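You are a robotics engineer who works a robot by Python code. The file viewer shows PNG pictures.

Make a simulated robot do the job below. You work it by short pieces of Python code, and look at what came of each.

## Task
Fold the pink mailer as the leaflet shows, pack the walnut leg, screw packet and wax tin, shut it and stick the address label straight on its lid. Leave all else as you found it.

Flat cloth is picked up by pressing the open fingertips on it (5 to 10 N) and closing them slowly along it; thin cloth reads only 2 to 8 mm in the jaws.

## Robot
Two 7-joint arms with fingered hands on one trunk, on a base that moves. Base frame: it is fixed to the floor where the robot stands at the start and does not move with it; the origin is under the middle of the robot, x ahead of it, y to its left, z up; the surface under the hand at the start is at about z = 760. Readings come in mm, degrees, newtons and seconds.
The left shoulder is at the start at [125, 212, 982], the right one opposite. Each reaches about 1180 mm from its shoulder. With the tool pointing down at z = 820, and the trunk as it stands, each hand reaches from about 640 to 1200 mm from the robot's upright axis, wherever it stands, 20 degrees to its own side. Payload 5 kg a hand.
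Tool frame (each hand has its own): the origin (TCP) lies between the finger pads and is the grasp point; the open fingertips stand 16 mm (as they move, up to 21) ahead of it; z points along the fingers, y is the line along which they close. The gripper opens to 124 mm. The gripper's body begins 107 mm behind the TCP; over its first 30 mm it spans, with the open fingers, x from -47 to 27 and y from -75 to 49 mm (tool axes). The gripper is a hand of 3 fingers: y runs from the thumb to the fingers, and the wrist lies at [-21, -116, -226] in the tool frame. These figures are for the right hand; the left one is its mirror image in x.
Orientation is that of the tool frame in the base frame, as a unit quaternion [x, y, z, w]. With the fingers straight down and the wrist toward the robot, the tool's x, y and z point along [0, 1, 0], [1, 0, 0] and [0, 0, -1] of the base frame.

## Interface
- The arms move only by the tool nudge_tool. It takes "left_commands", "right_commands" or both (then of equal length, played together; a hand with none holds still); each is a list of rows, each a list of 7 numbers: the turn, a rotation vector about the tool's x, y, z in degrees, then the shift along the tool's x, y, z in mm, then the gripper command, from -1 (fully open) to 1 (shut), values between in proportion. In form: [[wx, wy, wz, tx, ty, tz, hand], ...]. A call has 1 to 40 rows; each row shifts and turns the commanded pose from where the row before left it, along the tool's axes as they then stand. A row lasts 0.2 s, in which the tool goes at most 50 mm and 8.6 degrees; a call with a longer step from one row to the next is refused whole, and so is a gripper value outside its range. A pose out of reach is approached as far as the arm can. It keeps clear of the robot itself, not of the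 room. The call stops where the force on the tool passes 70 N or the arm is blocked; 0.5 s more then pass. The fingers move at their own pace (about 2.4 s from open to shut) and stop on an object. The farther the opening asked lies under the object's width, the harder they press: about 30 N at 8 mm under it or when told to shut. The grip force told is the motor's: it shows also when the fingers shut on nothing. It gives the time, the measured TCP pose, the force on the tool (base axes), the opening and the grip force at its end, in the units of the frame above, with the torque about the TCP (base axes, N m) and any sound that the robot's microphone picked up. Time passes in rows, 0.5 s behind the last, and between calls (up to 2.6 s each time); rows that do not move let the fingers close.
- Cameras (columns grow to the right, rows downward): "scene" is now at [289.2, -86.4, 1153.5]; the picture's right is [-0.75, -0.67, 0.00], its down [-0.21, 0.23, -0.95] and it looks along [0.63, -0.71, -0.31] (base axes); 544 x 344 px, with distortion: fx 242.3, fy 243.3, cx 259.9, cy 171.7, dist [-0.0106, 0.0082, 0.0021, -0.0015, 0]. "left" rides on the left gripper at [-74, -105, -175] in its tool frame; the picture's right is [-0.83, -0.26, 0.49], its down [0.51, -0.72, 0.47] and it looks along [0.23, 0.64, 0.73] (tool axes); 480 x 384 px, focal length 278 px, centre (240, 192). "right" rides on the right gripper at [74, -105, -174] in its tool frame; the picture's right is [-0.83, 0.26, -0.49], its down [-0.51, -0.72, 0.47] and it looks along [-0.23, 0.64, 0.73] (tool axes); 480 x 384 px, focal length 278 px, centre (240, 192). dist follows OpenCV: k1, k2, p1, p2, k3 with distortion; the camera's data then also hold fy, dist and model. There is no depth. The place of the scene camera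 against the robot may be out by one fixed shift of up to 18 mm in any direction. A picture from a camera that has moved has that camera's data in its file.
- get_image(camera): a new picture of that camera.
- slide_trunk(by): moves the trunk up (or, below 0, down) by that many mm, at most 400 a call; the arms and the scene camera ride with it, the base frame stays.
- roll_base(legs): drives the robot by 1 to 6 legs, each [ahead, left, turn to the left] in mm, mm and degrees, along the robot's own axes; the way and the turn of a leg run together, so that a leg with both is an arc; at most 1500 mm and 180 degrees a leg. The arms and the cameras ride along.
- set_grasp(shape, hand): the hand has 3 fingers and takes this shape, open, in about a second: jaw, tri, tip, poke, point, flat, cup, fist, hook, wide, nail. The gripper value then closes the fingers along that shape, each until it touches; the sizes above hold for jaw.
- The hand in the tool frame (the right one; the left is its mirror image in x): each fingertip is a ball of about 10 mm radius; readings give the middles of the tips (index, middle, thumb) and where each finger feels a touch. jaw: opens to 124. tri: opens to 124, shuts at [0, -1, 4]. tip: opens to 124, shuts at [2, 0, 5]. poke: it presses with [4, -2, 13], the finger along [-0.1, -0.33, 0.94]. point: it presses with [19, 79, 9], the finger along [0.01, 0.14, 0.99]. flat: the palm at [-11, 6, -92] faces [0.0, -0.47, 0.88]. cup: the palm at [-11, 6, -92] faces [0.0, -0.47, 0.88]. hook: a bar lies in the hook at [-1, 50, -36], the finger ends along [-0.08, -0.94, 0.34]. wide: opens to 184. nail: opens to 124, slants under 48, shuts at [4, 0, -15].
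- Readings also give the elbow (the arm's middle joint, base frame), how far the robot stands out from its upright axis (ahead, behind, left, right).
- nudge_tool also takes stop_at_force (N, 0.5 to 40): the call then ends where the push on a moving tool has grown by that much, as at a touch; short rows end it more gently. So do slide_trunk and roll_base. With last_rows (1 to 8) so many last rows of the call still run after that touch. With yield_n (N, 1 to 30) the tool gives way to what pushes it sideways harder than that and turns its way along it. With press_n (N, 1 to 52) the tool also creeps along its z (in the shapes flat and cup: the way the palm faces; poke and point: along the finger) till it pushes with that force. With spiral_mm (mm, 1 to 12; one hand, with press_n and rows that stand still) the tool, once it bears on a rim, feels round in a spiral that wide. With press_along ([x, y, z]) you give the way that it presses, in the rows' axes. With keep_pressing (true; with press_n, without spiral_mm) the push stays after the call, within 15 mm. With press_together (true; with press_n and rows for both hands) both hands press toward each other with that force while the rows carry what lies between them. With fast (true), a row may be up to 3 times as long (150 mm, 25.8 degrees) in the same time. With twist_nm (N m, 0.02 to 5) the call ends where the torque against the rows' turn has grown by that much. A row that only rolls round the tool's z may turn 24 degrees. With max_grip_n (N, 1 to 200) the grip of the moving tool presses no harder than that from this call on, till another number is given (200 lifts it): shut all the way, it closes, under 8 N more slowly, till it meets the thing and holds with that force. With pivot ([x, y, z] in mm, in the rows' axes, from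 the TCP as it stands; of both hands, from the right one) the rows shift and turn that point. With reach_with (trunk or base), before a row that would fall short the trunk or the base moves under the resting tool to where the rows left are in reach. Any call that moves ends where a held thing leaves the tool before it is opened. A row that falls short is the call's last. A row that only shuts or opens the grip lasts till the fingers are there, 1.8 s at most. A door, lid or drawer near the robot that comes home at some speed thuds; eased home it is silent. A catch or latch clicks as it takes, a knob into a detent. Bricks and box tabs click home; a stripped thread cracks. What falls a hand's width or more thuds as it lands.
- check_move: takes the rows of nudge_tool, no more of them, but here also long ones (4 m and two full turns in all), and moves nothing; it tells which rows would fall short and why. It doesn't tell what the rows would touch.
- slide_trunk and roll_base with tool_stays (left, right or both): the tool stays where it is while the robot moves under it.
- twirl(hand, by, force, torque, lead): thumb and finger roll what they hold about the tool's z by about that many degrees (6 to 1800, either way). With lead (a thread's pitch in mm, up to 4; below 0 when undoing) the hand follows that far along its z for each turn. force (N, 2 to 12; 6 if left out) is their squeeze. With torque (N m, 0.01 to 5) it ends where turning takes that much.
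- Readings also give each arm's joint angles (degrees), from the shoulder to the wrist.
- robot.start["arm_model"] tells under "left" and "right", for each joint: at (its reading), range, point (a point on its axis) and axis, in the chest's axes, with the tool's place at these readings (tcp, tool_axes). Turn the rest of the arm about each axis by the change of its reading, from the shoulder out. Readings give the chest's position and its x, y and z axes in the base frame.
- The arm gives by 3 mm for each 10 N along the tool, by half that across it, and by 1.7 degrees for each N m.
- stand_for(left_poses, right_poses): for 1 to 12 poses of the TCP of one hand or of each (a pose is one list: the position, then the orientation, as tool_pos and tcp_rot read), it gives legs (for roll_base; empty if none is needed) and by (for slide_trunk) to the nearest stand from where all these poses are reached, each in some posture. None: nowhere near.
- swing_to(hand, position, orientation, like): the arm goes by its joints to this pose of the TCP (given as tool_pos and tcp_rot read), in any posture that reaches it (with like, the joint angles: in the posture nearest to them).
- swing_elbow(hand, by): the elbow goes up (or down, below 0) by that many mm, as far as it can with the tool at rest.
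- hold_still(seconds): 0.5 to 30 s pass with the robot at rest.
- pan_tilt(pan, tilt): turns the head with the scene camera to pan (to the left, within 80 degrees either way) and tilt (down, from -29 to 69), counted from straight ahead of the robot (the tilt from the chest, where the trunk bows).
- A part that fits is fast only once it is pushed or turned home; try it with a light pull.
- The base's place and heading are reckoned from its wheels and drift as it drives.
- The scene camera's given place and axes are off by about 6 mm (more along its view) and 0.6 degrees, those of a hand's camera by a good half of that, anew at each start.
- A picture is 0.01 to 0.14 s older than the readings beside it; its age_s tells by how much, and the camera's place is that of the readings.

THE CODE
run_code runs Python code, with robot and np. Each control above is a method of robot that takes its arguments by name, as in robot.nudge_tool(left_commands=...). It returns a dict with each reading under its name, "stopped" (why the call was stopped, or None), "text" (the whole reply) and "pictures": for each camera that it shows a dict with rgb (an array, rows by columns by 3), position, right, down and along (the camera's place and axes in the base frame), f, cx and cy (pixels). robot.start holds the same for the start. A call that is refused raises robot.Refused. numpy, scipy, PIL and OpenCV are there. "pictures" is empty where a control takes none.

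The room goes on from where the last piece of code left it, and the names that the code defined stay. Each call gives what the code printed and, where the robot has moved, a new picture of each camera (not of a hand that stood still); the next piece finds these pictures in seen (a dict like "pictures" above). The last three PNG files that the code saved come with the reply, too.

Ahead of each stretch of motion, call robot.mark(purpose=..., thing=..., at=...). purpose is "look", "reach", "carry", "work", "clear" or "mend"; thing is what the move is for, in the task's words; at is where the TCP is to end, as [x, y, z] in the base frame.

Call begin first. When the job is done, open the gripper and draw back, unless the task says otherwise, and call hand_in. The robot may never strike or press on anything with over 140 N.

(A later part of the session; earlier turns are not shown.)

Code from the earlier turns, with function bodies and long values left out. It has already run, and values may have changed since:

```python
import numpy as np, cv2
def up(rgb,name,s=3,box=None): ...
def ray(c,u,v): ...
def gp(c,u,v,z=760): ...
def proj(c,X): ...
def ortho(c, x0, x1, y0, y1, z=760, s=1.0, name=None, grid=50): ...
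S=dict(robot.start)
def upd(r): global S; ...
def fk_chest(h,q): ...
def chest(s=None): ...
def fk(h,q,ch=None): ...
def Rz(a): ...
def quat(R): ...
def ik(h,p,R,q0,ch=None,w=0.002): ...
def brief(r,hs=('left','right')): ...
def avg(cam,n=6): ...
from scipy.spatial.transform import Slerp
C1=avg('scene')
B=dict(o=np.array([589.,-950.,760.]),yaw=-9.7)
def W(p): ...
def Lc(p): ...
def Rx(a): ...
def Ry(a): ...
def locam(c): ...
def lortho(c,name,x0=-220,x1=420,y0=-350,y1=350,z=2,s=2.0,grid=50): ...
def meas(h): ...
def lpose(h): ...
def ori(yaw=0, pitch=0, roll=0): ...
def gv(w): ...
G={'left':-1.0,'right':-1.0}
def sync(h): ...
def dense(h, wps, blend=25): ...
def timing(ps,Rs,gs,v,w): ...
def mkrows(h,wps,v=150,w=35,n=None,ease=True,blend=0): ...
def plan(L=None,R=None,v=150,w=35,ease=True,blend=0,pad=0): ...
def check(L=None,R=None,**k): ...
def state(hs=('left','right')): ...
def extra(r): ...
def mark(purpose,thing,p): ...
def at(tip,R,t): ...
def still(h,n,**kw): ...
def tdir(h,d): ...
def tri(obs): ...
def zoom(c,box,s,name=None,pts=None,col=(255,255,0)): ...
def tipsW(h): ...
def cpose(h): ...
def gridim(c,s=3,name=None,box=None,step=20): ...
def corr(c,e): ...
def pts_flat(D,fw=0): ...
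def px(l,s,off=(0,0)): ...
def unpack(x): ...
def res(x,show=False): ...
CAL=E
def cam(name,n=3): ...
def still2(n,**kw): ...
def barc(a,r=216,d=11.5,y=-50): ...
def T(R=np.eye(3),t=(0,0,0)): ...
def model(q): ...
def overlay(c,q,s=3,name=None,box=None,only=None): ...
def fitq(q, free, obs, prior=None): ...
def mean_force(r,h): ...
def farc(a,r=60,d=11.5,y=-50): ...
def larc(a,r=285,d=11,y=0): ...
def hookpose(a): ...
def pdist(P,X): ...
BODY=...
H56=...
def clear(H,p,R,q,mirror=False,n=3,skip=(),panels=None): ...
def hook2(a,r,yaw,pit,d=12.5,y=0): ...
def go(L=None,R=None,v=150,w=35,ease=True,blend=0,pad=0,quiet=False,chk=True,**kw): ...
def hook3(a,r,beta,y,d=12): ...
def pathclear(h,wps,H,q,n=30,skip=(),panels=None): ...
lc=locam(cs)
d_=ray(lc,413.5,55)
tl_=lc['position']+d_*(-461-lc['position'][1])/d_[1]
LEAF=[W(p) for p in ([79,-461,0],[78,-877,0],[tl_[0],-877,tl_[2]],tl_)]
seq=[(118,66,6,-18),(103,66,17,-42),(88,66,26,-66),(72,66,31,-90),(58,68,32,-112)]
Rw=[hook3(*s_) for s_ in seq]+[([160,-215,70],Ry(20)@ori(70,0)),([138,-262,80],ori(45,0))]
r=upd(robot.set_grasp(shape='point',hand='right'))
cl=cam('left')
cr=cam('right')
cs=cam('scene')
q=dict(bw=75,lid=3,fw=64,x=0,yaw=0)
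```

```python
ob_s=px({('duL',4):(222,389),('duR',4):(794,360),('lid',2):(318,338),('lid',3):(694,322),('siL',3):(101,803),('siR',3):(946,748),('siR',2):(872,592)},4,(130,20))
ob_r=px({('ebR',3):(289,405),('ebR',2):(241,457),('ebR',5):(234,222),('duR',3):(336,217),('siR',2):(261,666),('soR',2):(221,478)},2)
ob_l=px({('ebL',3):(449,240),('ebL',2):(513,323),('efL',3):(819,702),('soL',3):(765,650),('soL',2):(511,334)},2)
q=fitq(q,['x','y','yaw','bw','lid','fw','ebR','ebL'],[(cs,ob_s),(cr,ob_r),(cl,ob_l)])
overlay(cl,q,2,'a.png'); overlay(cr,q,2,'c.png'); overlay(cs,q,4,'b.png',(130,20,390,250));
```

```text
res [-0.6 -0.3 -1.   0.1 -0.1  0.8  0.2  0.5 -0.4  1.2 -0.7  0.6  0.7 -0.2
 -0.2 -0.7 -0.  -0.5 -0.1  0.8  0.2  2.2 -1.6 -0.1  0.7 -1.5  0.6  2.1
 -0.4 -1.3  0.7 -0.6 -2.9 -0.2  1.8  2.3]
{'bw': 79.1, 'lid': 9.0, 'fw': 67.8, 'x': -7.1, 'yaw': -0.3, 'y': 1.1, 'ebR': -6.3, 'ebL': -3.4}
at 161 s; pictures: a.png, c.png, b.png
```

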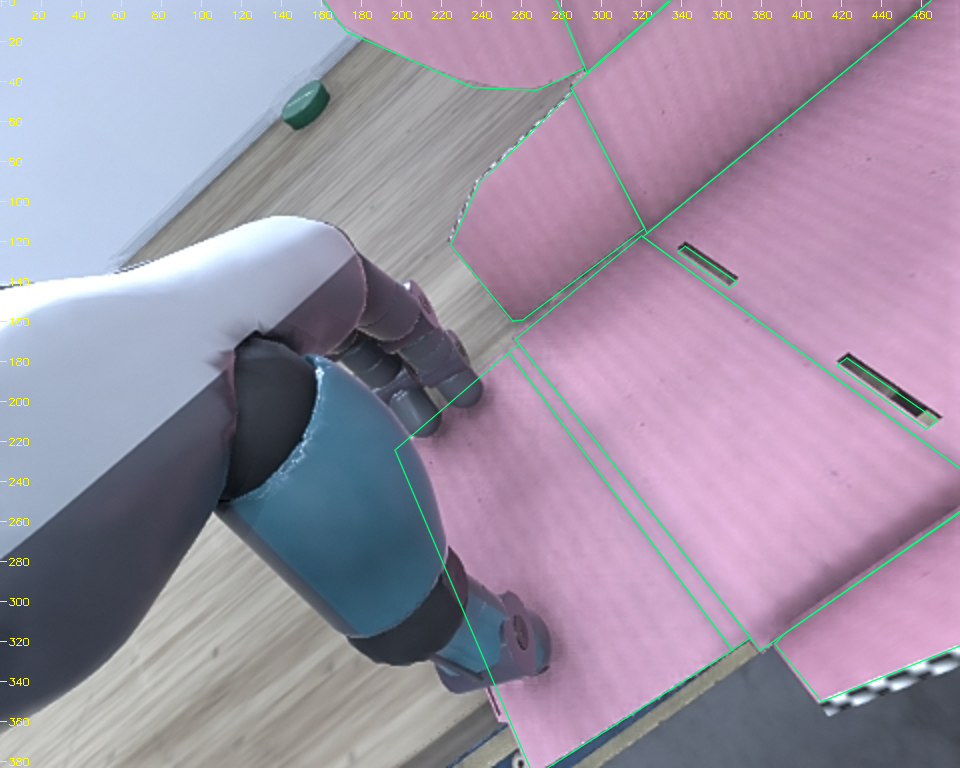

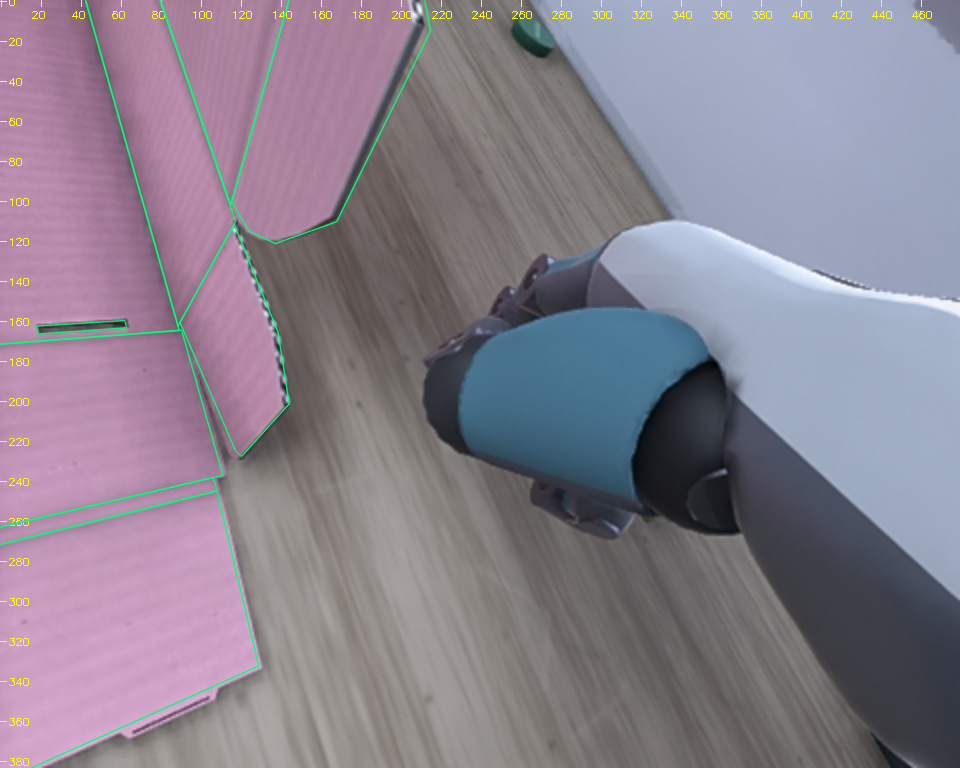

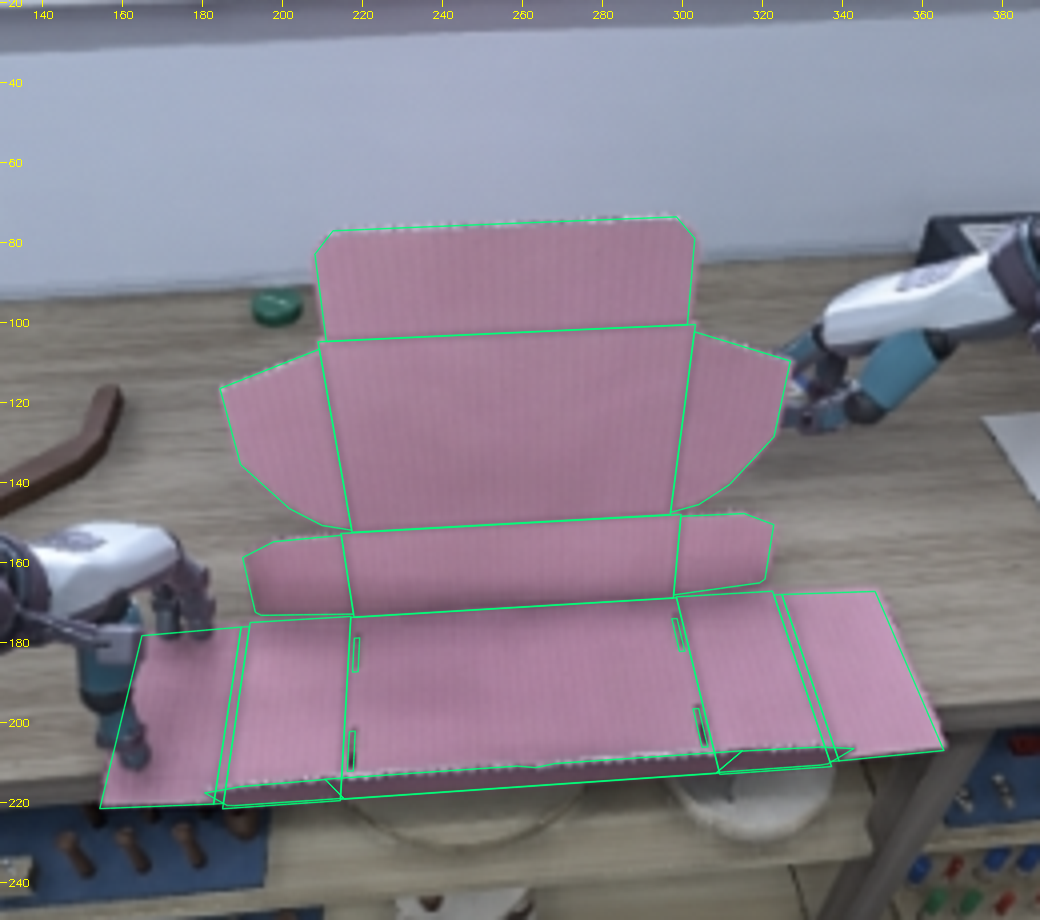

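```python
def reframe(q):
    global B
    o=W([q.get('x',0),q.get('y',0),0]); B=dict(o=o,yaw=B['yaw']+q.get('yaw',0)); return dict(q,x=0,y=0,yaw=0)
q=reframe(q); print(B)
IP=np.array([19.6,80,-1.1])
HP=dict(palm=((-5,10,-110),30),palm2=((-10,-40,-140),35),wb=((-15,-85,-170),40),wr=((-21,-116,-226),60),cam=((74,-105,-174),25),stalk=((35,-100,-175),12),
 it=(IP,10),i1=((18,77,-22),11),i2=((16,70,-48),13),i3=((12,56,-70),13),imcp=((8,42,-90),15),mmcp=((-17,42,-90),15),mpip=((-15,42,-40),13),mdip=((-14,10,-42),11),
 tt=((24.6,40,-33),11),tk=((24,10,-38),14),tm=((20,-12,-55),15),tp1=((12,-28,-78),22),tp2=((0,-45,-105),22))
def earpt(name,e,s,t,qq,d=11):
    F=model(dict(qq,**{name:e}))[1][name]; sx=1 if name[1]=='b' else -1; sy=1 if name[2]=='L' else -1
    return (F@np.array([sx*s,sy*t,-d,1]))[:3]
def earseq(name,es,ts,yaws,pits,s=38,tip=IP,ds=None):
    out=[]
    for i,(e,t,y_,p_) in enumerate(zip(es,ts,yaws,pits)):
        R=ori(y_,p_); out.append((at(earpt(name,e,s,t,q,d=11 if ds is None else ds[i]),R,tip),R))
    return out
es=[-22,0,20,40,60,80,100,120,140,158]
Rb=earseq('ebR',es,[66,64,60,57,55,54,54,54,54,54],np.interp(es,[0,80],[62,45]),np.interp(es,[0,60],[10,4]))
for e,(p,R) in zip(es,Rb): print(e,p.round(),clear(HP,p,R,dict(q,ebR=max(e,-6)),skip=('it',)))
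esf=[-18,0,20,40,60,80,100,120,140,158]
Rfr=earseq('efR',esf,[58,58,57,56,55,54,54,54,54,54],np.interp(esf,[0,140],[50,95]),np.interp(esf,[0,90,150],[12,4,4]),s=40)
for e,(p,R) in zip(esf,Rfr): print(e,p.round(),clear(HP,p,R,dict(q,efR=max(e,0),ebR=85),skip=('it',)))
```

```text
{'o': array([ 437.39369567, -927.14469625,  760.3       ]), 'yaw': -5.7}
-22 [ 101. -259.   17.] [(9, 'tt', 'ebR'), (11, 'i1', 'ebR'), (12, 'i2', 'ebR')]
0 [  77. -266.   21.] [(-6, 'i1', 'ebR'), (11, 'i2', 'ebR'), (21, 'tt', 'ebR')]
20 [  51. -260.   28.] [(-4, 'i1', 'ebR'), (10, 'i2', 'ebR'), (19, 'tt', 'ebR')]
40 [  27. -249.   34.] [(-2, 'i1', 'ebR'), (11, 'i2', 'ebR'), (18, 'tt', 'ebR')]
60 [   8. -233.   40.] [(0, 'i1', 'ebR'), (13, 'i2', 'ebR'), (20, 'tt', 'ebR')]
80 [  -7. -213.   41.] [(2, 'i1', 'ebR'), (15, 'i2', 'ebR'), (26, 'tt', 'ebR')]
100 [ -10. -195.   42.] [(4, 'i1', 'ebR'), (18, 'i2', 'ebR'), (34, 'tt', 'ebR')]
120 [  -8. -176.   42.] [(6, 'i1', 'ebR'), (20, 'i2', 'ebR'), (41, 'tt', 'ebR')]
140 [   1. -159.   40.] [(6, 'i1', 'ebR'), (19, 'i2', 'ebR'), (40, 'mpip', 'ebR')]
158 [  14. -147.   37.] [(6, 'i1', 'ebR'), (18, 'i2', 'ebR'), (27, 'mpip', 'ebR')]
-18 [-156. -247.   10.] [(12, 'i1', 'efR'), (16, 'i2', 'efR'), (28, 'mpip', 'efR')]
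0 [-139. -253.   16.] [(-5, 'i1', 'efR'), (11, 'i2', 'efR'), (29, 'tt', 'efR')]
20 [-113. -257.   26.] [(-4, 'i1', 'efR'), (12, 'i2', 'efR'), (31, 'mpip', 'efR')]
40 [ -87. -252.   36.] [(-2, 'i1', 'efR'), (14, 'i2', 'efR'), (35, 'mpip', 'efR')]
60 [ -65. -241.   44.] [(0, 'i1', 'efR'), (15, 'i2', 'efR'), (38, 'tt', 'efR')]
80 [ -47. -225.   49.] [(3, 'i1', 'efR'), (18, 'i2', 'efR'), (40, 'tt', 'efR')]
100 [ -35. -206.   52.] [(5, 'i1', 'efR'), (21, 'i2', 'efR'), (40, 'tt', 'efR')]
120 [ -28. -186.   51.] [(8, 'i1', 'efR'), (23, 'i2', 'efR'), (28, 'mpip', 'ebR')]
140 [ -28. -166.   48.] [(9, 'i1', 'efR'), (25, 'i2', 'efR'), (25, 'mpip', 'ebR')]
158 [ -39. -155.   43.] [(10, 'i1', 'efR'), (24, 'i2', 'efR'), (24, 'tt', 'efR')]
at 161 s; pictures: none, as the robot has not moved
```

```python
HW=dict(BODY,tt=((0,-104,-19),11),tk=((0,-80,-22),14),tm=((0,-68,-50),14),it=((9,101,-19),10),i1=((9,100,-42),12),i2=((9,85,-62),13),mt=((-16,101,-19),10),m1=((-16,100,-42),12),m2=((-16,85,-62),13))
RLh=Ry(-2)@ori(-82)
pl,_=lpose('left')
Lw=[(pl+[0,0,22],),([10,225,45],ori(-45),1-2*110/184),([10,150,35],RLh,-0.8),([12,116,15],RLh,-1),([12,116,1],)]
print(clear(HW,np.array([12,116,-7]),RLh,dict(q,fw=140),mirror=True,n=5,panels=('fw','ef','eb','du','lid','bw')))
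Rw=[(Rb[0][0]+[6,-10,15],Rb[0][1]),Rb[0]]
pathclear('right',Rw,HP,q,n=6)
mark('reach','pink mailer base and ear',Rw[-1][0])
go(L=Lw,R=Rw,v=130,w=38,blend=0.15,pad=2)
still('left',6,press_n=16,keep_pressing=True)
```

```text
[(14, 'tm', 'efL'), (18, 'tp1', 'efL'), (21, 'i2', 'fw'), (27, 'i1', 'fw'), (27, 'tk', 'efL')]
0.0:60tk/duR L140 z71 | 0.3:57tt/ebR L130 z62 | 0.5:42tt/ebR L121 z53 | 0.8:29tt/ebR L111 z45 | 1.1:16i1/ebR L103 z35 | 2.0:9tt/ebR L103 z22
left err [-1.6 -0.  -8.1] ang 0.9
right err [-0.6 -1.1  0.1] ang 0.6
t 165.8 stopped None
left: p=[10.4, 116.0, -7.1] z=[0.02, -0.01, -1.0] y=[0.14, -0.99, 0.01] F=[0.4, -1.0, 2.6] w=184.0 gf=0.0
   tips=[[15.1, 15.2, 13.1], [40.0, 16.6, 12.2], [-3.1, 219.3, 11.4]] J=[74, 47, -54, 107, 80, -64, -34] el=[-286.0, 561.0, 185.0]
right: p=[100.3, -259.8, 16.8] z=[0.09, 0.14, -0.99] y=[0.46, 0.87, 0.17] F=[-0.6, -0.4, 0.0] w=0.2 gf=0.1
   tips=[[119.2, -183.1, 29.3], [102.4, -284.1, 83.1], [94.4, -221.5, 54.6]] J=[74, 51, -46, 90, 95, -59, -48] el=[-373.0, -544.0, 203.0]
  >> left_mean force: [0.0, -0.59, 6.65]
  >> left_touch: [-, [10.1, 108.5, -7.9], [0.5, -103.7, -10.9]]
  >> right_mean force: [-0.16, -0.07, 0.18]
  >> left joints allow a turn about the tool's z of: [160.0, -120.0]
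  >> right joints allow a turn about the tool's z of: [190.0, -140.0]
t 167.2 stopped None
left: p=[11.5, 115.7, -8.4] z=[0.03, -0.01, -1.0] y=[0.14, -0.99, 0.01] F=[-0.8, -0.7, 15.8] w=184.1 gf=0.2
   tips=[[15.8, 14.9, 11.9], [39.8, 15.7, 13.1], [-3.7, 218.2, 12.3]] J=[74, 47, -54, 107, 80, -64, -34] el=[-287.0, 563.0, 180.0]
  >> left_mean force: [-0.38, -0.11, 13.15]
  >> left_still pressing with: 16
  >> left_touch: [-, [10.6, 108.5, -9.1], [-0.2, -103.2, -11.9]]
  >> right_mean force: [0.12, -0.26, -0.16]
  >> left joints allow a turn about the tool's z of: [160.0, -120.0]
at 167 s; pictures: scene, right, left
```

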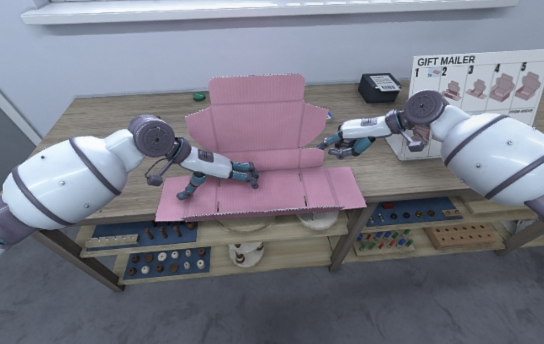

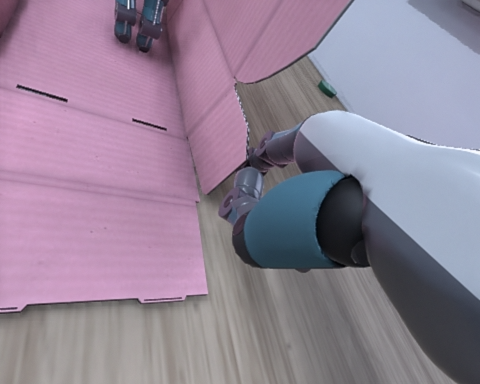

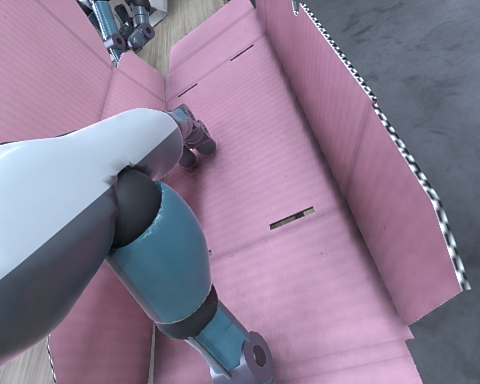

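```python
mark('work','pink mailer back right ear',Rb[-1][0])
r=go(R=Rb[1:],v=70,w=35,pad=3)
cl=cam('left'); cr=cam('right'); overlay(cr,dict(q,ebR=150),2,'a.png')
mark('clear','pink mailer back right ear',Rb[3][0])
r=go(R=[Rb[8],Rb[7],Rb[6],Rb[5],Rb[4]],v=90,w=35,pad=1)
cl=cam('left'); cr=cam('right'); cs=cam('scene'); overlay(cr,dict(q,ebR=85),2,'b.png'); overlay(cs,dict(q,ebR=85),6,'c.png',(200,110,380,240));
```

```text
right err [-0.8 -2.3  0.6] ang 0.3
t 172.2 stopped None
right: p=[13.0, -149.6, 38.0] z=[0.05, 0.05, -1.0] y=[0.71, 0.7, 0.07] F=[-0.7, -0.8, 0.1] w=119.2 gf=0.0
   tips=[[54.3, -81.3, 43.1], [12.6, -169.1, 105.9], [21.2, -108.9, 72.7]] J=[71, 52, -50, 115, 63, -58, 1] el=[-391.0, -550.0, 201.0]
  >> left_mean force: [0.13, -1.1, 16.09]
  >> left_still pressing with: 16
  >> left_touch: [-, [9.6, 106.5, -8.5], [-0.5, -103.6, -11.7]]
  >> right_mean force: [-0.78, -0.3, 0.36]
  >> right_touch: [[14.3, 85.9, 6.9], -, -]
  >> right joints allow a turn about the tool's z of: [90.0, -190.0]
right err [ 0.2 -0.9  0.7] ang 0.0
t 174.2 stopped None
right: p=[7.8, -234.1, 40.3] z=[0.05, 0.05, -1.0] y=[0.65, 0.76, 0.07] F=[0.6, -0.6, 0.1] w=119.2 gf=0.0
   tips=[[43.6, -163.6, 45.6], [9.1, -253.7, 108.2], [13.0, -193.0, 75.1]] J=[70, 61, -47, 112, 77, -54, -15] el=[-433.0, -592.0, 234.0]
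  >> left_still pressing with: 16
  >> left_touch: [-, [10.0, 106.8, -8.9], [-0.1, -103.0, -11.4]]
  >> right joints allow a turn about the tool's z of: [160.0, -170.0]
at 174 s; pictures: scene, right, a.png, b.png, c.png
```

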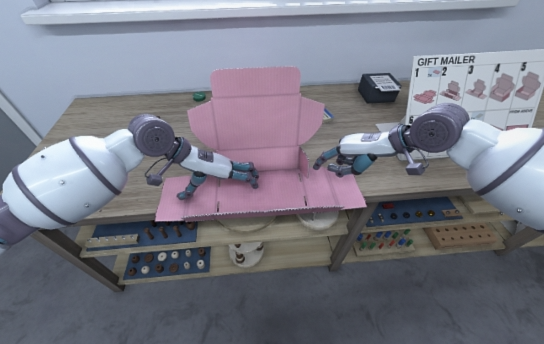

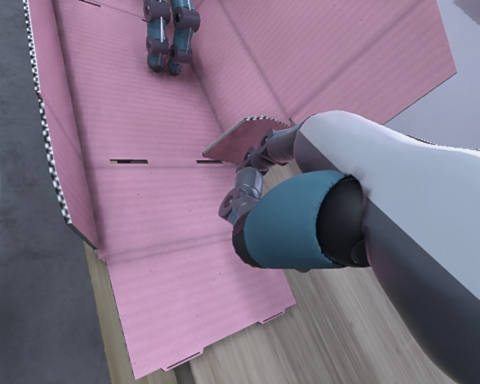

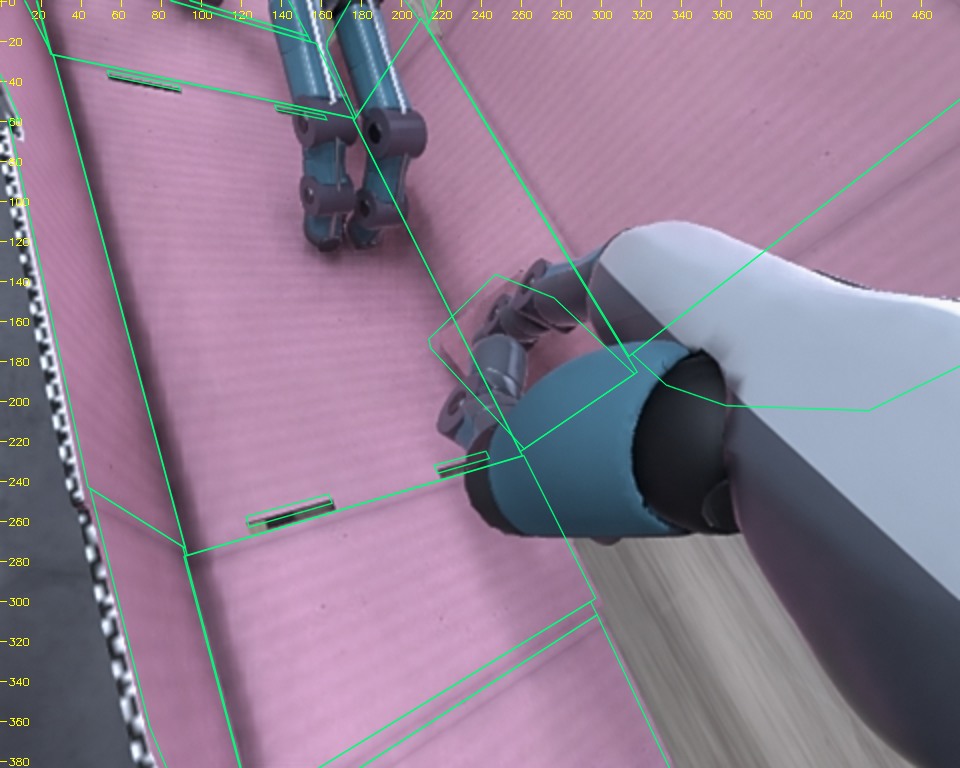

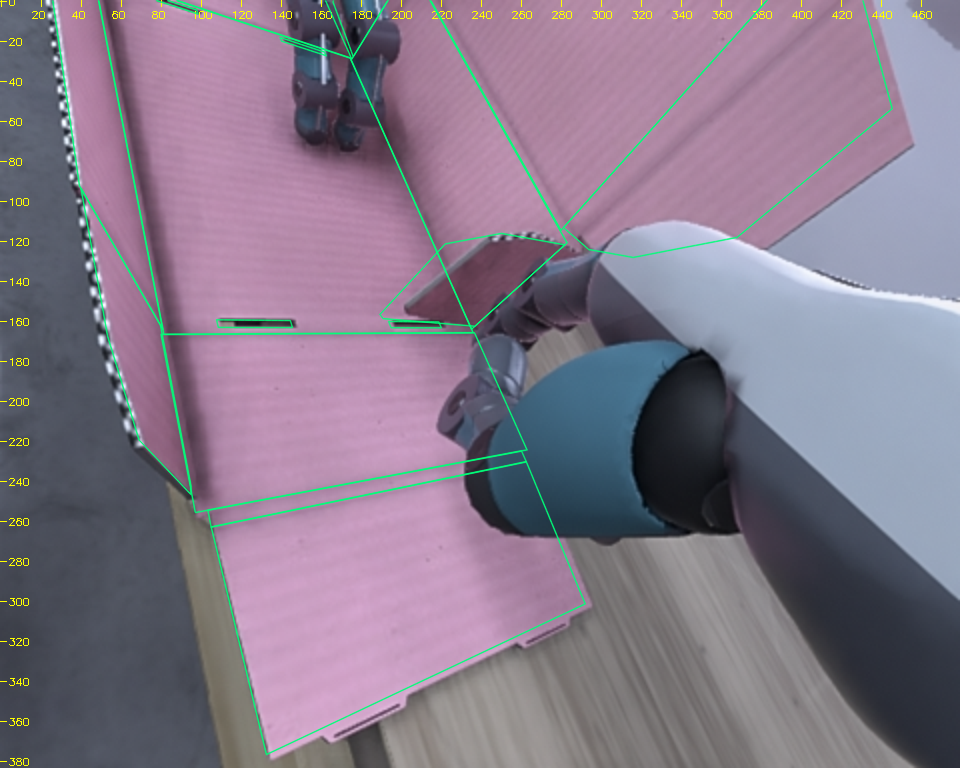

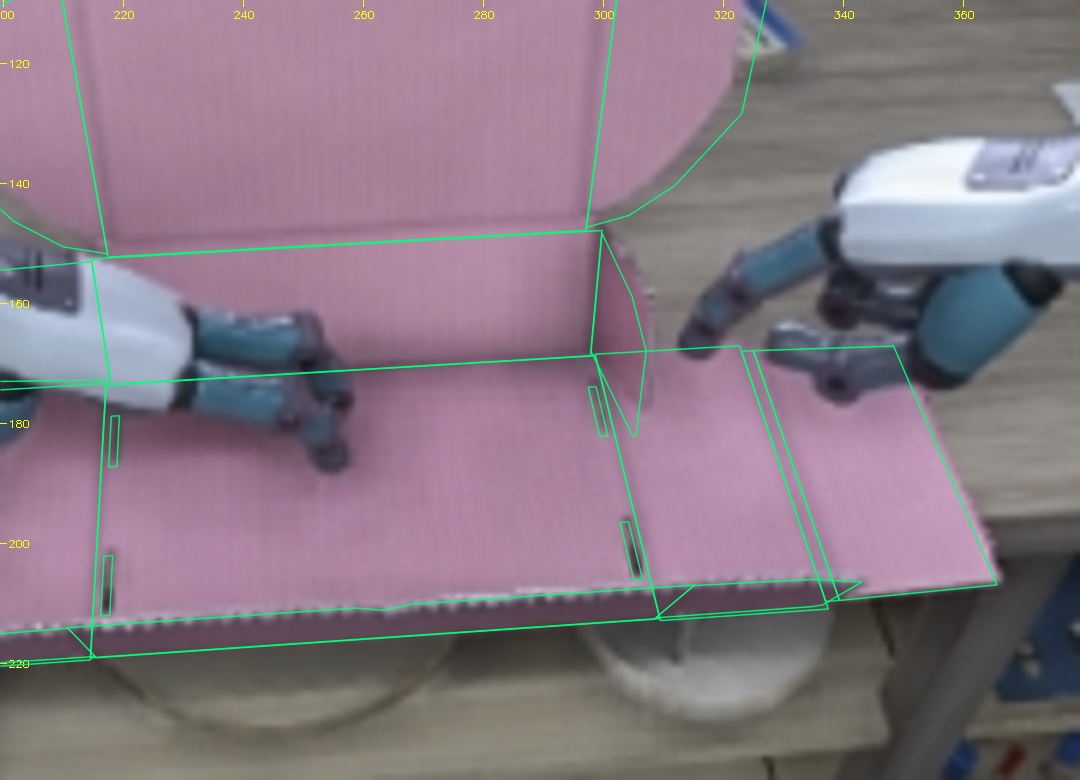

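```python
up(cs['rgb'],'a.png',6,(150,50,380,240))
ob_r=px({('ebR',3):(488,237),('ebR',2):(405,308),('duR',4):(913,144),('ebR',5):(575,243),('siR',3):(270,758),('siR',2):(592,606),('efR',3):(138,443)},2)
ob_s=px({('ebR',2):(653,410)},6,(200,110))
q=fitq(dict(q,ebR=80),['x','y','yaw','bw','lid','fw','ebR'],[(cs,ob_s),(cr,ob_r)],prior=dict(x=2,y=2,yaw=0.5))
overlay(cs,q,4,'b.png',(130,20,390,250)); print(S['right_fingertips'])
```

```text
res [-1.  -0.1 -0.5  1.7 -0.3 -0.3 -4.1  0.3  1.6  5.  -0.  -0.5 -2.5 -0.4
  0.2  0.7]
{'bw': 69.1, 'lid': 10.8, 'fw': 66.7, 'x': 0.7, 'yaw': 0.0, 'y': -1.1, 'ebR': 81.9, 'ebL': -3.4}
[[18.9, 77.0, 0.1], [-13.8, -9.2, -68.7], [22.9, 36.9, -32.3]]
at 174 s; pictures: a.png, b.png
```

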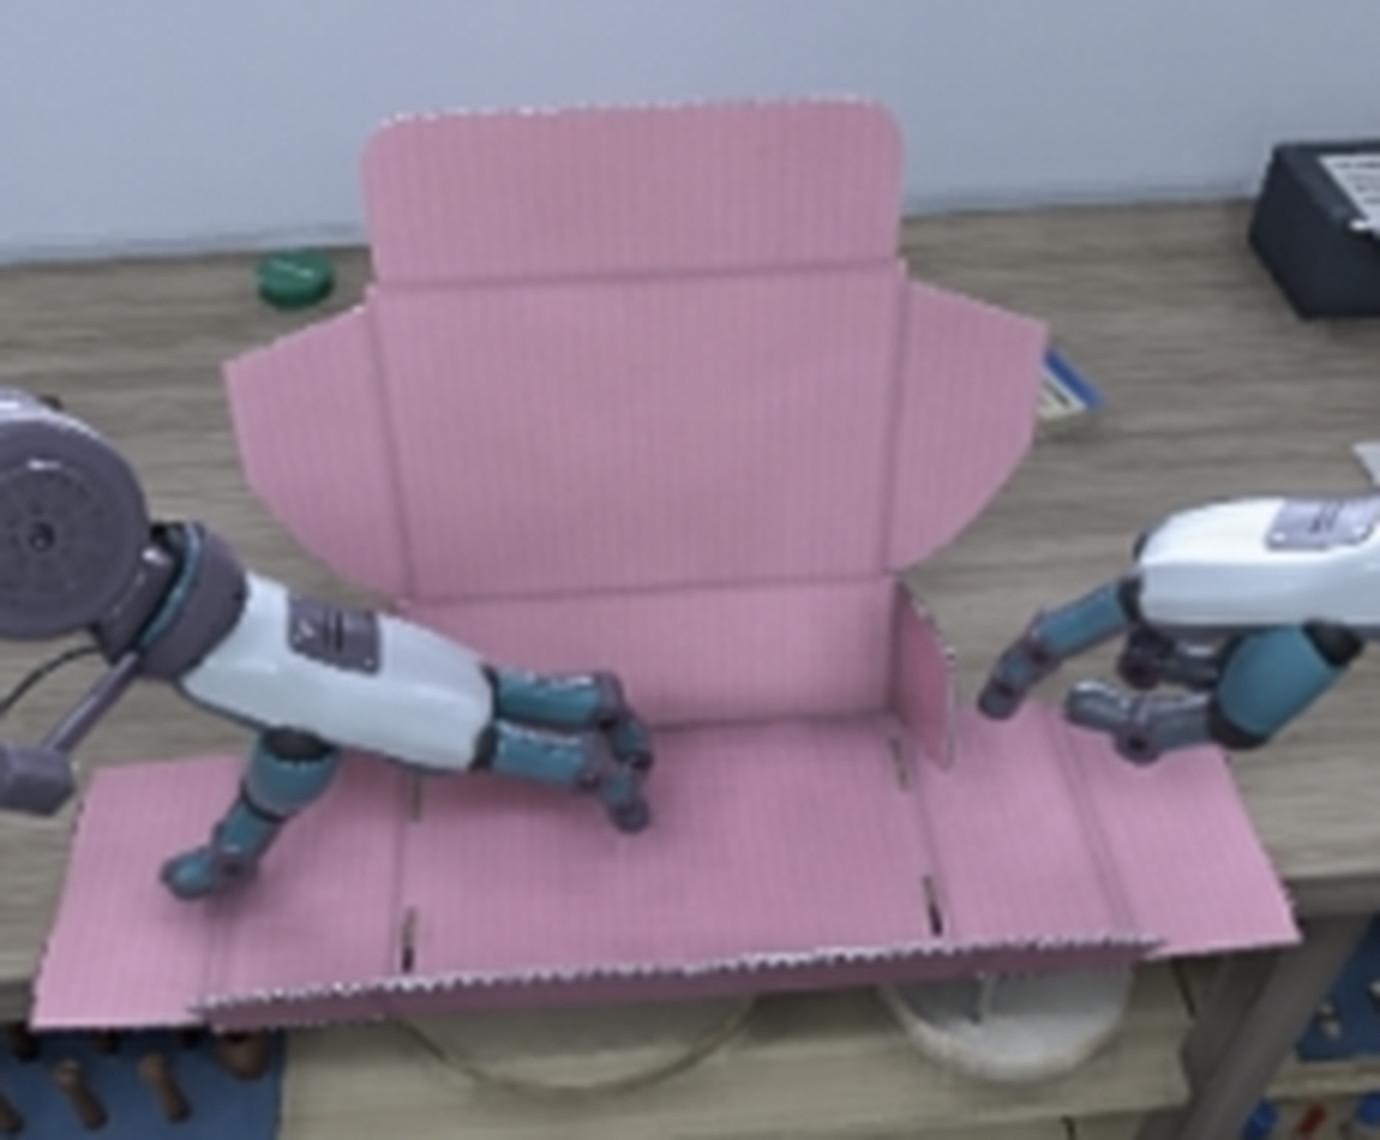

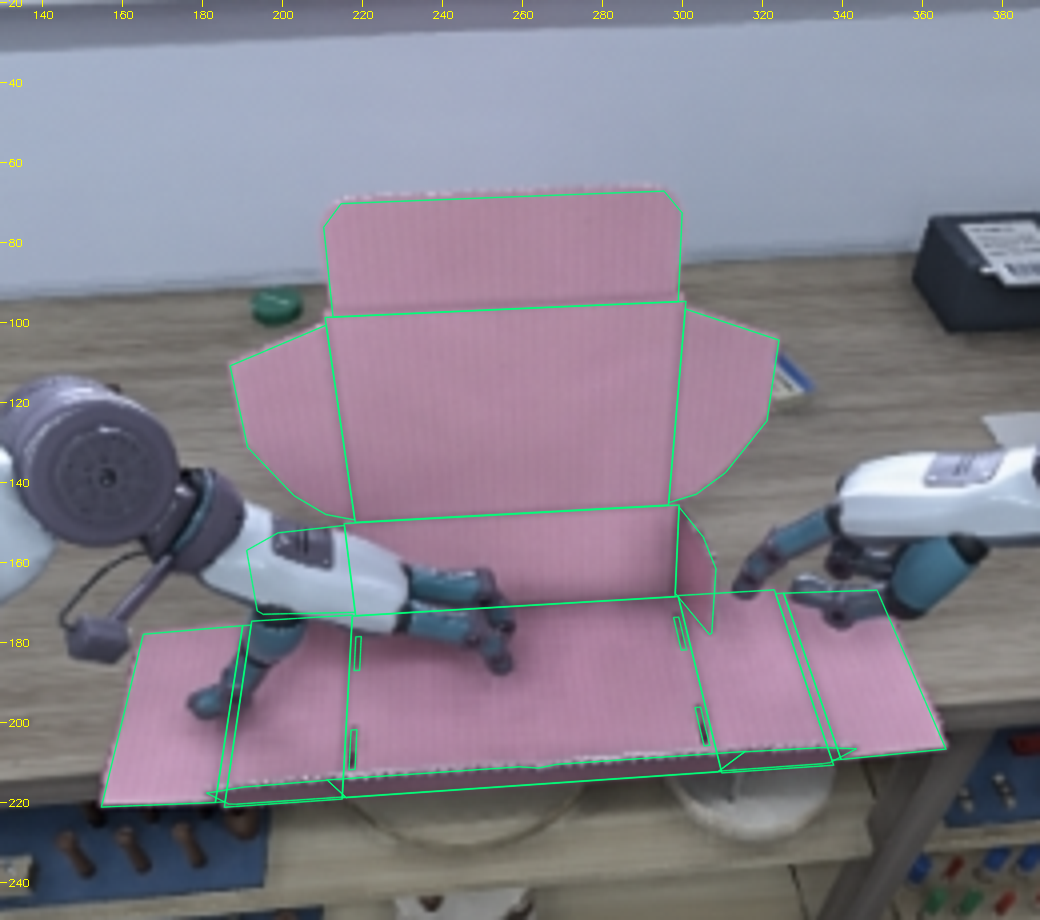

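```python
IP=np.array([18.9,77,0.1]); q=reframe(q)
Rp=ori(58,12)
def fwp(a,r=55,d=11,y=-100,R=Rp): return (at(farc(a,r=r,d=d,y=y),R,IP),R)
Rw=[(at([-30,-218,52],Rp,IP),Rp),(at([-128,-222,50],Rp,IP),Rp),(at([-135,-170,48],Rp,IP),Rp),fwp(58,d=16)]
pathclear('right',Rw,HP,q,n=14)
arc=[fwp(a) for a in (70,85,100,115,128)]
for a,(p,R) in zip((70,85,100,115,128),arc): print(a,clear(HP,p,R,dict(q,fw=a)))
print(clear(HP,*fwp(146),dict(q,fw=146)), clear(HW,*lpose('left'),dict(q,fw=146),mirror=True,panels=('fw','ef')))
mark('work','pink mailer front wall',fwp(144)[0])
go(R=Rw+arc,v=110,blend=0.12)
r=go(R=[fwp(137),fwp(147)],v=20,ease=False,stop_at_force=5)
cl=cam('left'); overlay(cl,dict(q,fw=143),2,'a.png');
```

```text
0.0:18it/ebR L225 z36 | 0.3:30it/ebR L221 z38 | 0.6:39it/soR L218 z41 | 0.8:41it/stR L213 z43 | 1.1:42it/siR L216 z44 | 1.3:30it/efR L231 z43 | 1.6:14it/efR L246 z43 | 1.8:12it/efR L263 z42 | 2.1:20it/efR L280 z42 | 2.6:18it/efR L296 z41 | 3.0:18i1/efR L313 z40 | 3.3:13i1/efR L324 z37 | 3.7:3mpip/efR L331 z34 | 4.0:-4mpip/efR L336 z31
70 [(-7, 'i1', 'fw'), (-1, 'it', 'fw'), (-1, 'mpip', 'efR')]
85 [(-1, 'i1', 'fw'), (-1, 'it', 'fw'), (1, 'mpip', 'efR')]
100 [(0, 'it', 'fw'), (5, 'i1', 'fw'), (5, 'mpip', 'efR')]
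115 [(0, 'it', 'fw'), (10, 'i1', 'fw'), (10, 'mpip', 'efR')]
128 [(1, 'it', 'fw'), (14, 'i1', 'fw'), (15, 'mpip', 'efR')]
[(1, 'it', 'fw'), (18, 'i1', 'fw'), (21, 'mpip', 'efR')] [(9, 'tm', 'efL'), (16, 'i2', 'fw'), (17, 'tp1', 'efL')]
right err [-0.2 -0.6 -0.2] ang 0.4
t 178.5 stopped None
right: p=[-77.9, -174.5, 35.0] z=[0.11, 0.18, -0.98] y=[0.51, 0.83, 0.21] F=[-3.3, -0.9, 0.0] w=0.0 gf=0.1
   tips=[[-54.8, -99.6, 51.0], [-78.3, -201.6, 100.3], [-82.0, -137.5, 74.3]] J=[60, 65, -45, 122, 81, -44, -21] el=[-482.0, -601.0, 239.0]
  >> left_still pressing with: 16
  >> left_touch: [-, [10.5, 106.8, -8.1], [0.9, -103.1, -11.1]]
  >> right_touch: [[15.8, 85.8, 7.7], -, -]
  >> right joints allow a turn about the tool's z of: [110.0, -180.0]
right err [-4.8  1.   4.4] ang 1.1
t 180.2 stopped stopped in row 5 (right hand): the force on the tool changed by as much as was asked; the commanded pose now lies on the row's line, as far along as the tool got
right: p=[-67.5, -173.0, 28.7] z=[0.12, 0.19, -0.97] y=[0.51, 0.83, 0.22] F=[-4.2, -0.6, 2.7] w=118.9 gf=0.0
   tips=[[-43.5, -98.8, 45.9], [-68.4, -200.8, 93.6], [-72.1, -136.4, 68.4]] J=[61, 64, -45, 121, 82, -44, -23] el=[-481.0, -600.0, 233.0]
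  >> left_still pressing with: 16
  >> left_touch: [-, [9.7, 107.1, -8.6], [-0.4, -103.2, -10.5]]
  >> right_touch: [[13.2, 87.0, 7.7], -, -]
  >> right joints allow a turn about the tool's z of: [110.0, -180.0]
  >> stopped in row 5 (right hand): the force on the tool changed by as much as was asked; the commanded pose now lies on the row's line, as far along as the tool got
at 180 s; pictures: scene, right, a.png
```

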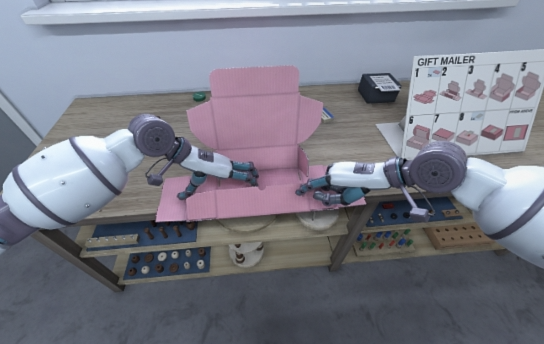

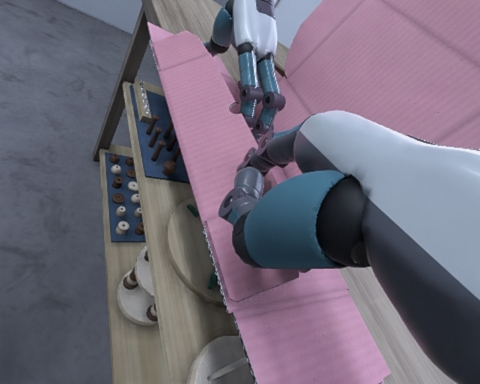

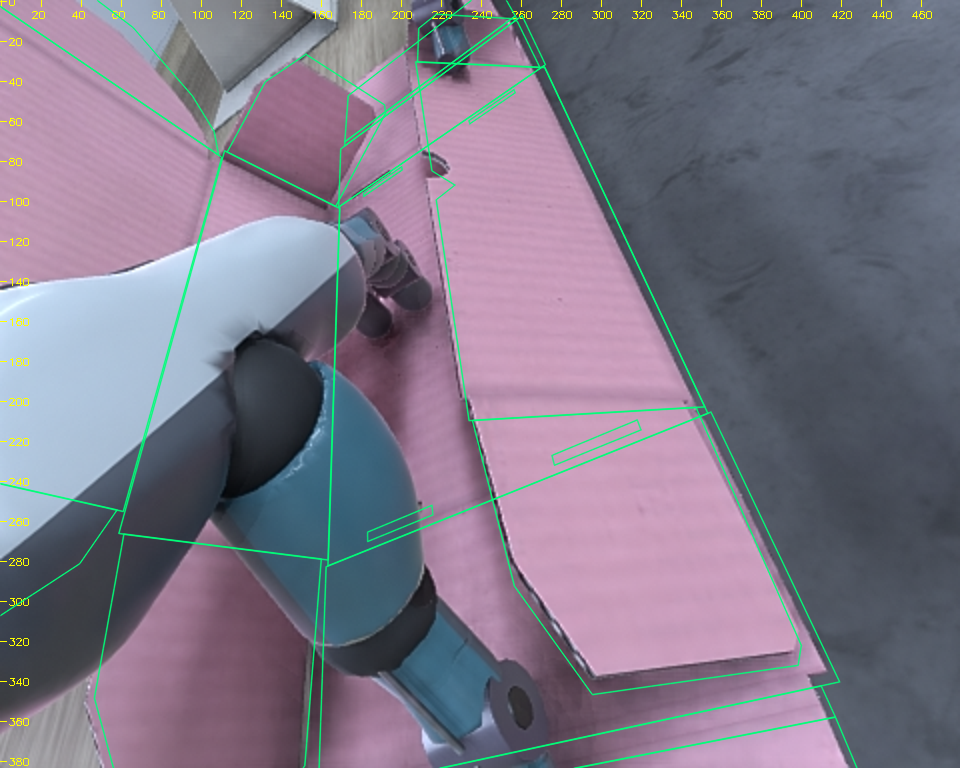

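```python
q=dict(q,fw=76)
esf=[-16,0,20,40,60,80,100,120,140,156]
Rfr=earseq('efR',esf,[58,58,57,56,55,54,54,54,54,54],np.interp(esf,[0,140],[56,92]),np.interp(esf,[0,90,150],[12,4,4]),s=40,tip=IP)
Rw=[fwp(125),fwp(105,y=-110),fwp(85,y=-130),fwp(68,y=-155,d=14),Rfr[0]]
mark('clear','pink mailer front wall',Rfr[0][0])
go(R=Rw,v=90,blend=0.1,quiet=True)
cl=cam('left'); overlay(cl,q,2,'a.png')
mark('work','pink mailer front right ear',Rfr[-1][0])
r=go(R=Rfr[1:],v=75,w=35,pad=3)
cl=cam('left'); overlay(cl,dict(q,efR=140,fw=65),2,'b.png')
mark('clear','pink mailer front right ear',Rfr[4][0])
r=go(R=[Rfr[8],Rfr[7],Rfr[6],Rfr[5],Rfr[4]],v=90,w=35,pad=1)
cl=cam('left'); cr=cam('right'); cs=cam('scene'); q=dict(q,efR=82,fw=68); overlay(cr,q,2,'c.png');
```

```text
>> left_still pressing with: 16
  >> left_touch: [-, [10.1, 106.4, -8.5], [0.4, -104.5, -11.3]]
  >> right joints allow a turn about the tool's z of: [10.0, -180.0]
right err [ 1.4 -2.7 -0.1] ang 1.1
t 186.3 stopped None
right: p=[-34.7, -156.9, 42.2] z=[-0.01, 0.06, -1.0] y=[-0.02, 1.0, 0.06] F=[0.2, -0.1, -0.4] w=118.9 gf=0.0
   tips=[[-53.7, -80.1, 46.7], [-20.0, -169.7, 110.1], [-58.0, -122.4, 76.8]] J=[75, 50, -49, 106, 96, -74, -53] el=[-368.0, -538.0, 204.0]
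  >> left_mean force: [1.96, -0.24, 16.61]
  >> left_still pressing with: 16
  >> left_touch: [-, [10.0, 107.4, -7.6], [-0.3, -102.5, -11.7]]
  >> right_mean force: [0.19, 0.09, 0.37]
  >> right_touch: [[25.4, 84.9, 7.7], -, -]
  >> right joints allow a turn about the tool's z of: [190.0, -140.0]
right err [-1.1 -1.1  0.9] ang 1.3
t 188.2 stopped None
right: p=[-55.4, -239.7, 42.1] z=[0.03, 0.1, -1.0] y=[0.33, 0.94, 0.1] F=[-0.1, -0.0, -0.4] w=118.9 gf=0.1
   tips=[[-47.4, -160.8, 50.5], [-47.4, -259.4, 109.5], [-65.7, -200.5, 78.0]] J=[65, 64, -43, 112, 96, -60, -43] el=[-459.0, -600.0, 247.0]
  >> left_still pressing with: 16
  >> left_touch: [-, [10.6, 107.4, -7.6], [0.3, -102.8, -11.7]]
  >> right joints allow a turn about the tool's z of: [180.0, -160.0]
at 188 s; pictures: scene, right, a.png, b.png, c.png
```

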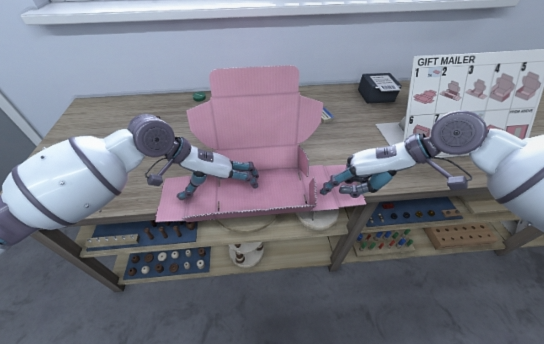

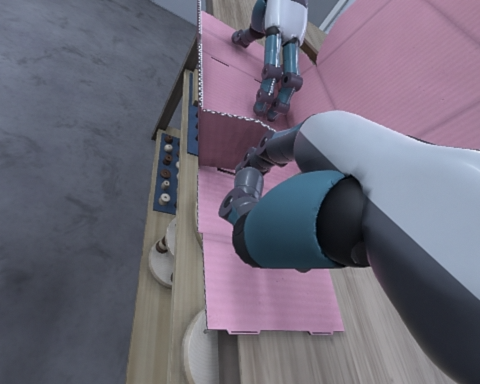

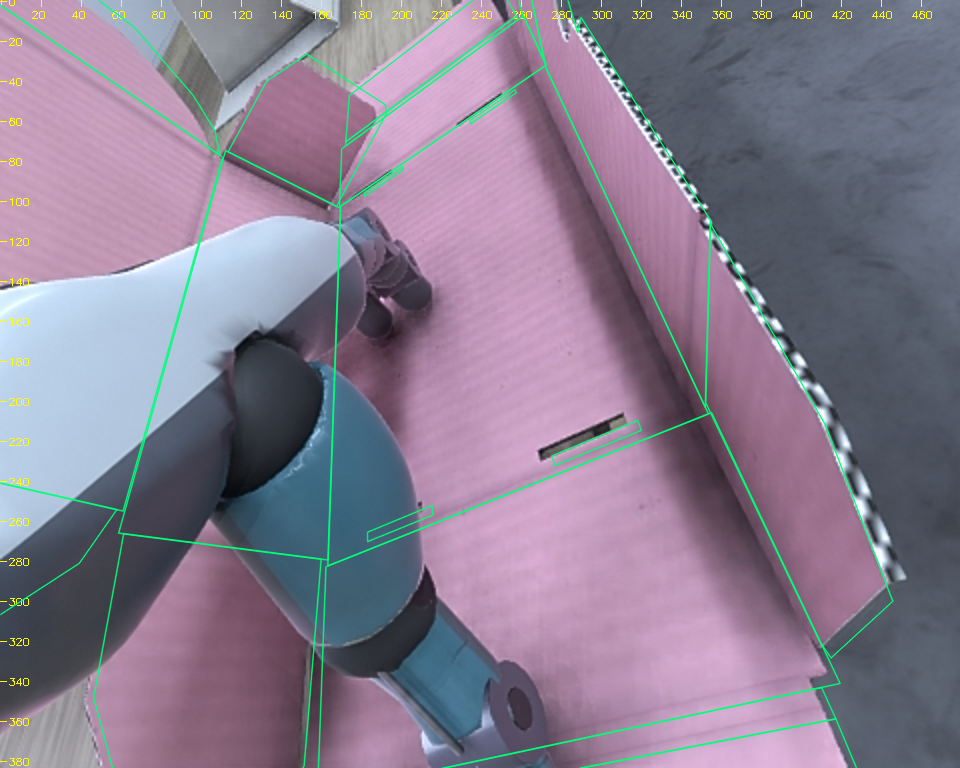

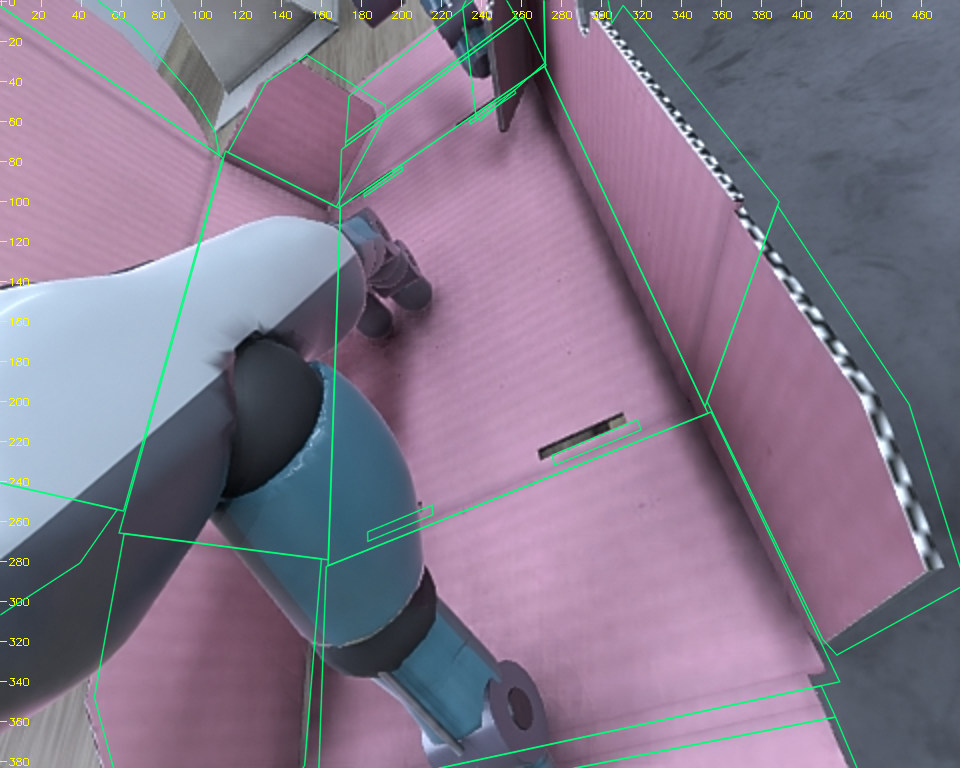

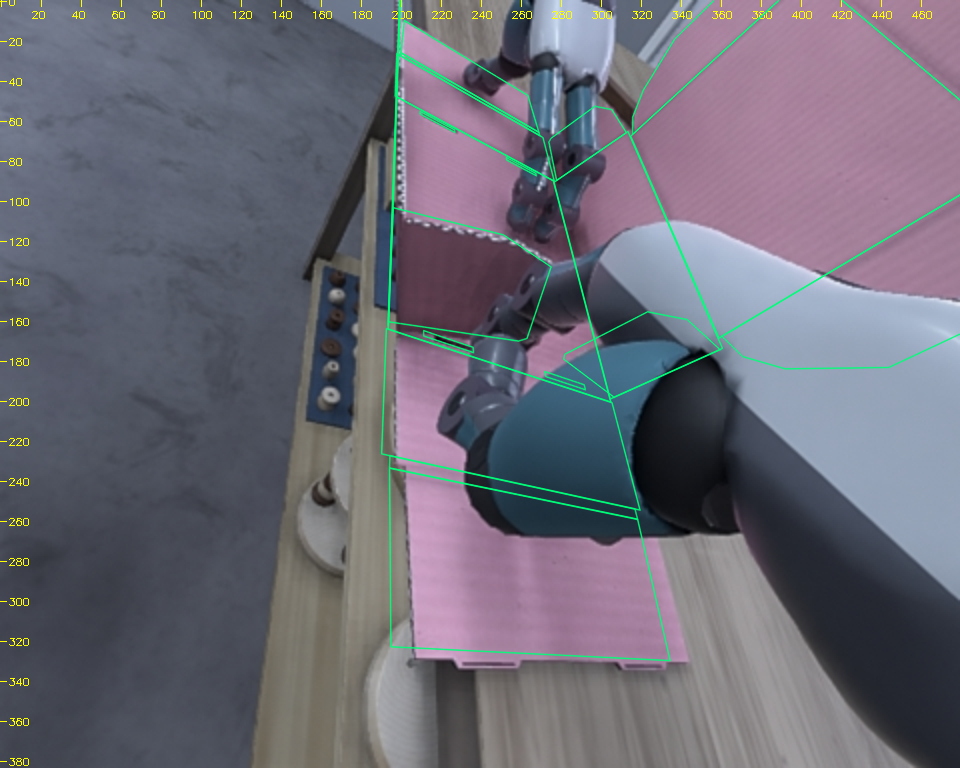

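```python
ob_r=px({('siR',3):(414,658),('siR',2):(688,662),('efR',5):(402,220),('efR',4):(508,240),('soR',3):(396,459)},2)
ob_l=px({('soL',3):(823,671),('efL',3):(938,567),('fw',2):(742,201),('ebR',4):(302,56),('ebR',3):(371,101),('slFL',0):(539,451)},2)
q=fitq(q,['x','y','yaw','bw','fw','efR','ebR'],[(cr,ob_r),(cl,ob_l)])
overlay(cs,q,5,'b.png',(130,50,390,250)); overlay(cl,q,2,'a.png'); overlay(cr,q,2,'c.png');
```

```text
res [ 0.1 -1.1 -2.2 -0.  -0.8 -0.9  1.8  0.   1.1  2.   0.1 -0.9 -2.7  0.2
  5.4 -0.3  8.3 19.9 -1.2 -0.9  1.7  1. ]
{'bw': 94.4, 'lid': 10.8, 'fw': 65.5, 'x': 5.2, 'yaw': 0.9, 'y': -1.7, 'ebR': 106.3, 'ebL': -3.4, 'efR': 82.3}
at 188 s; pictures: b.png, a.png, c.png
```

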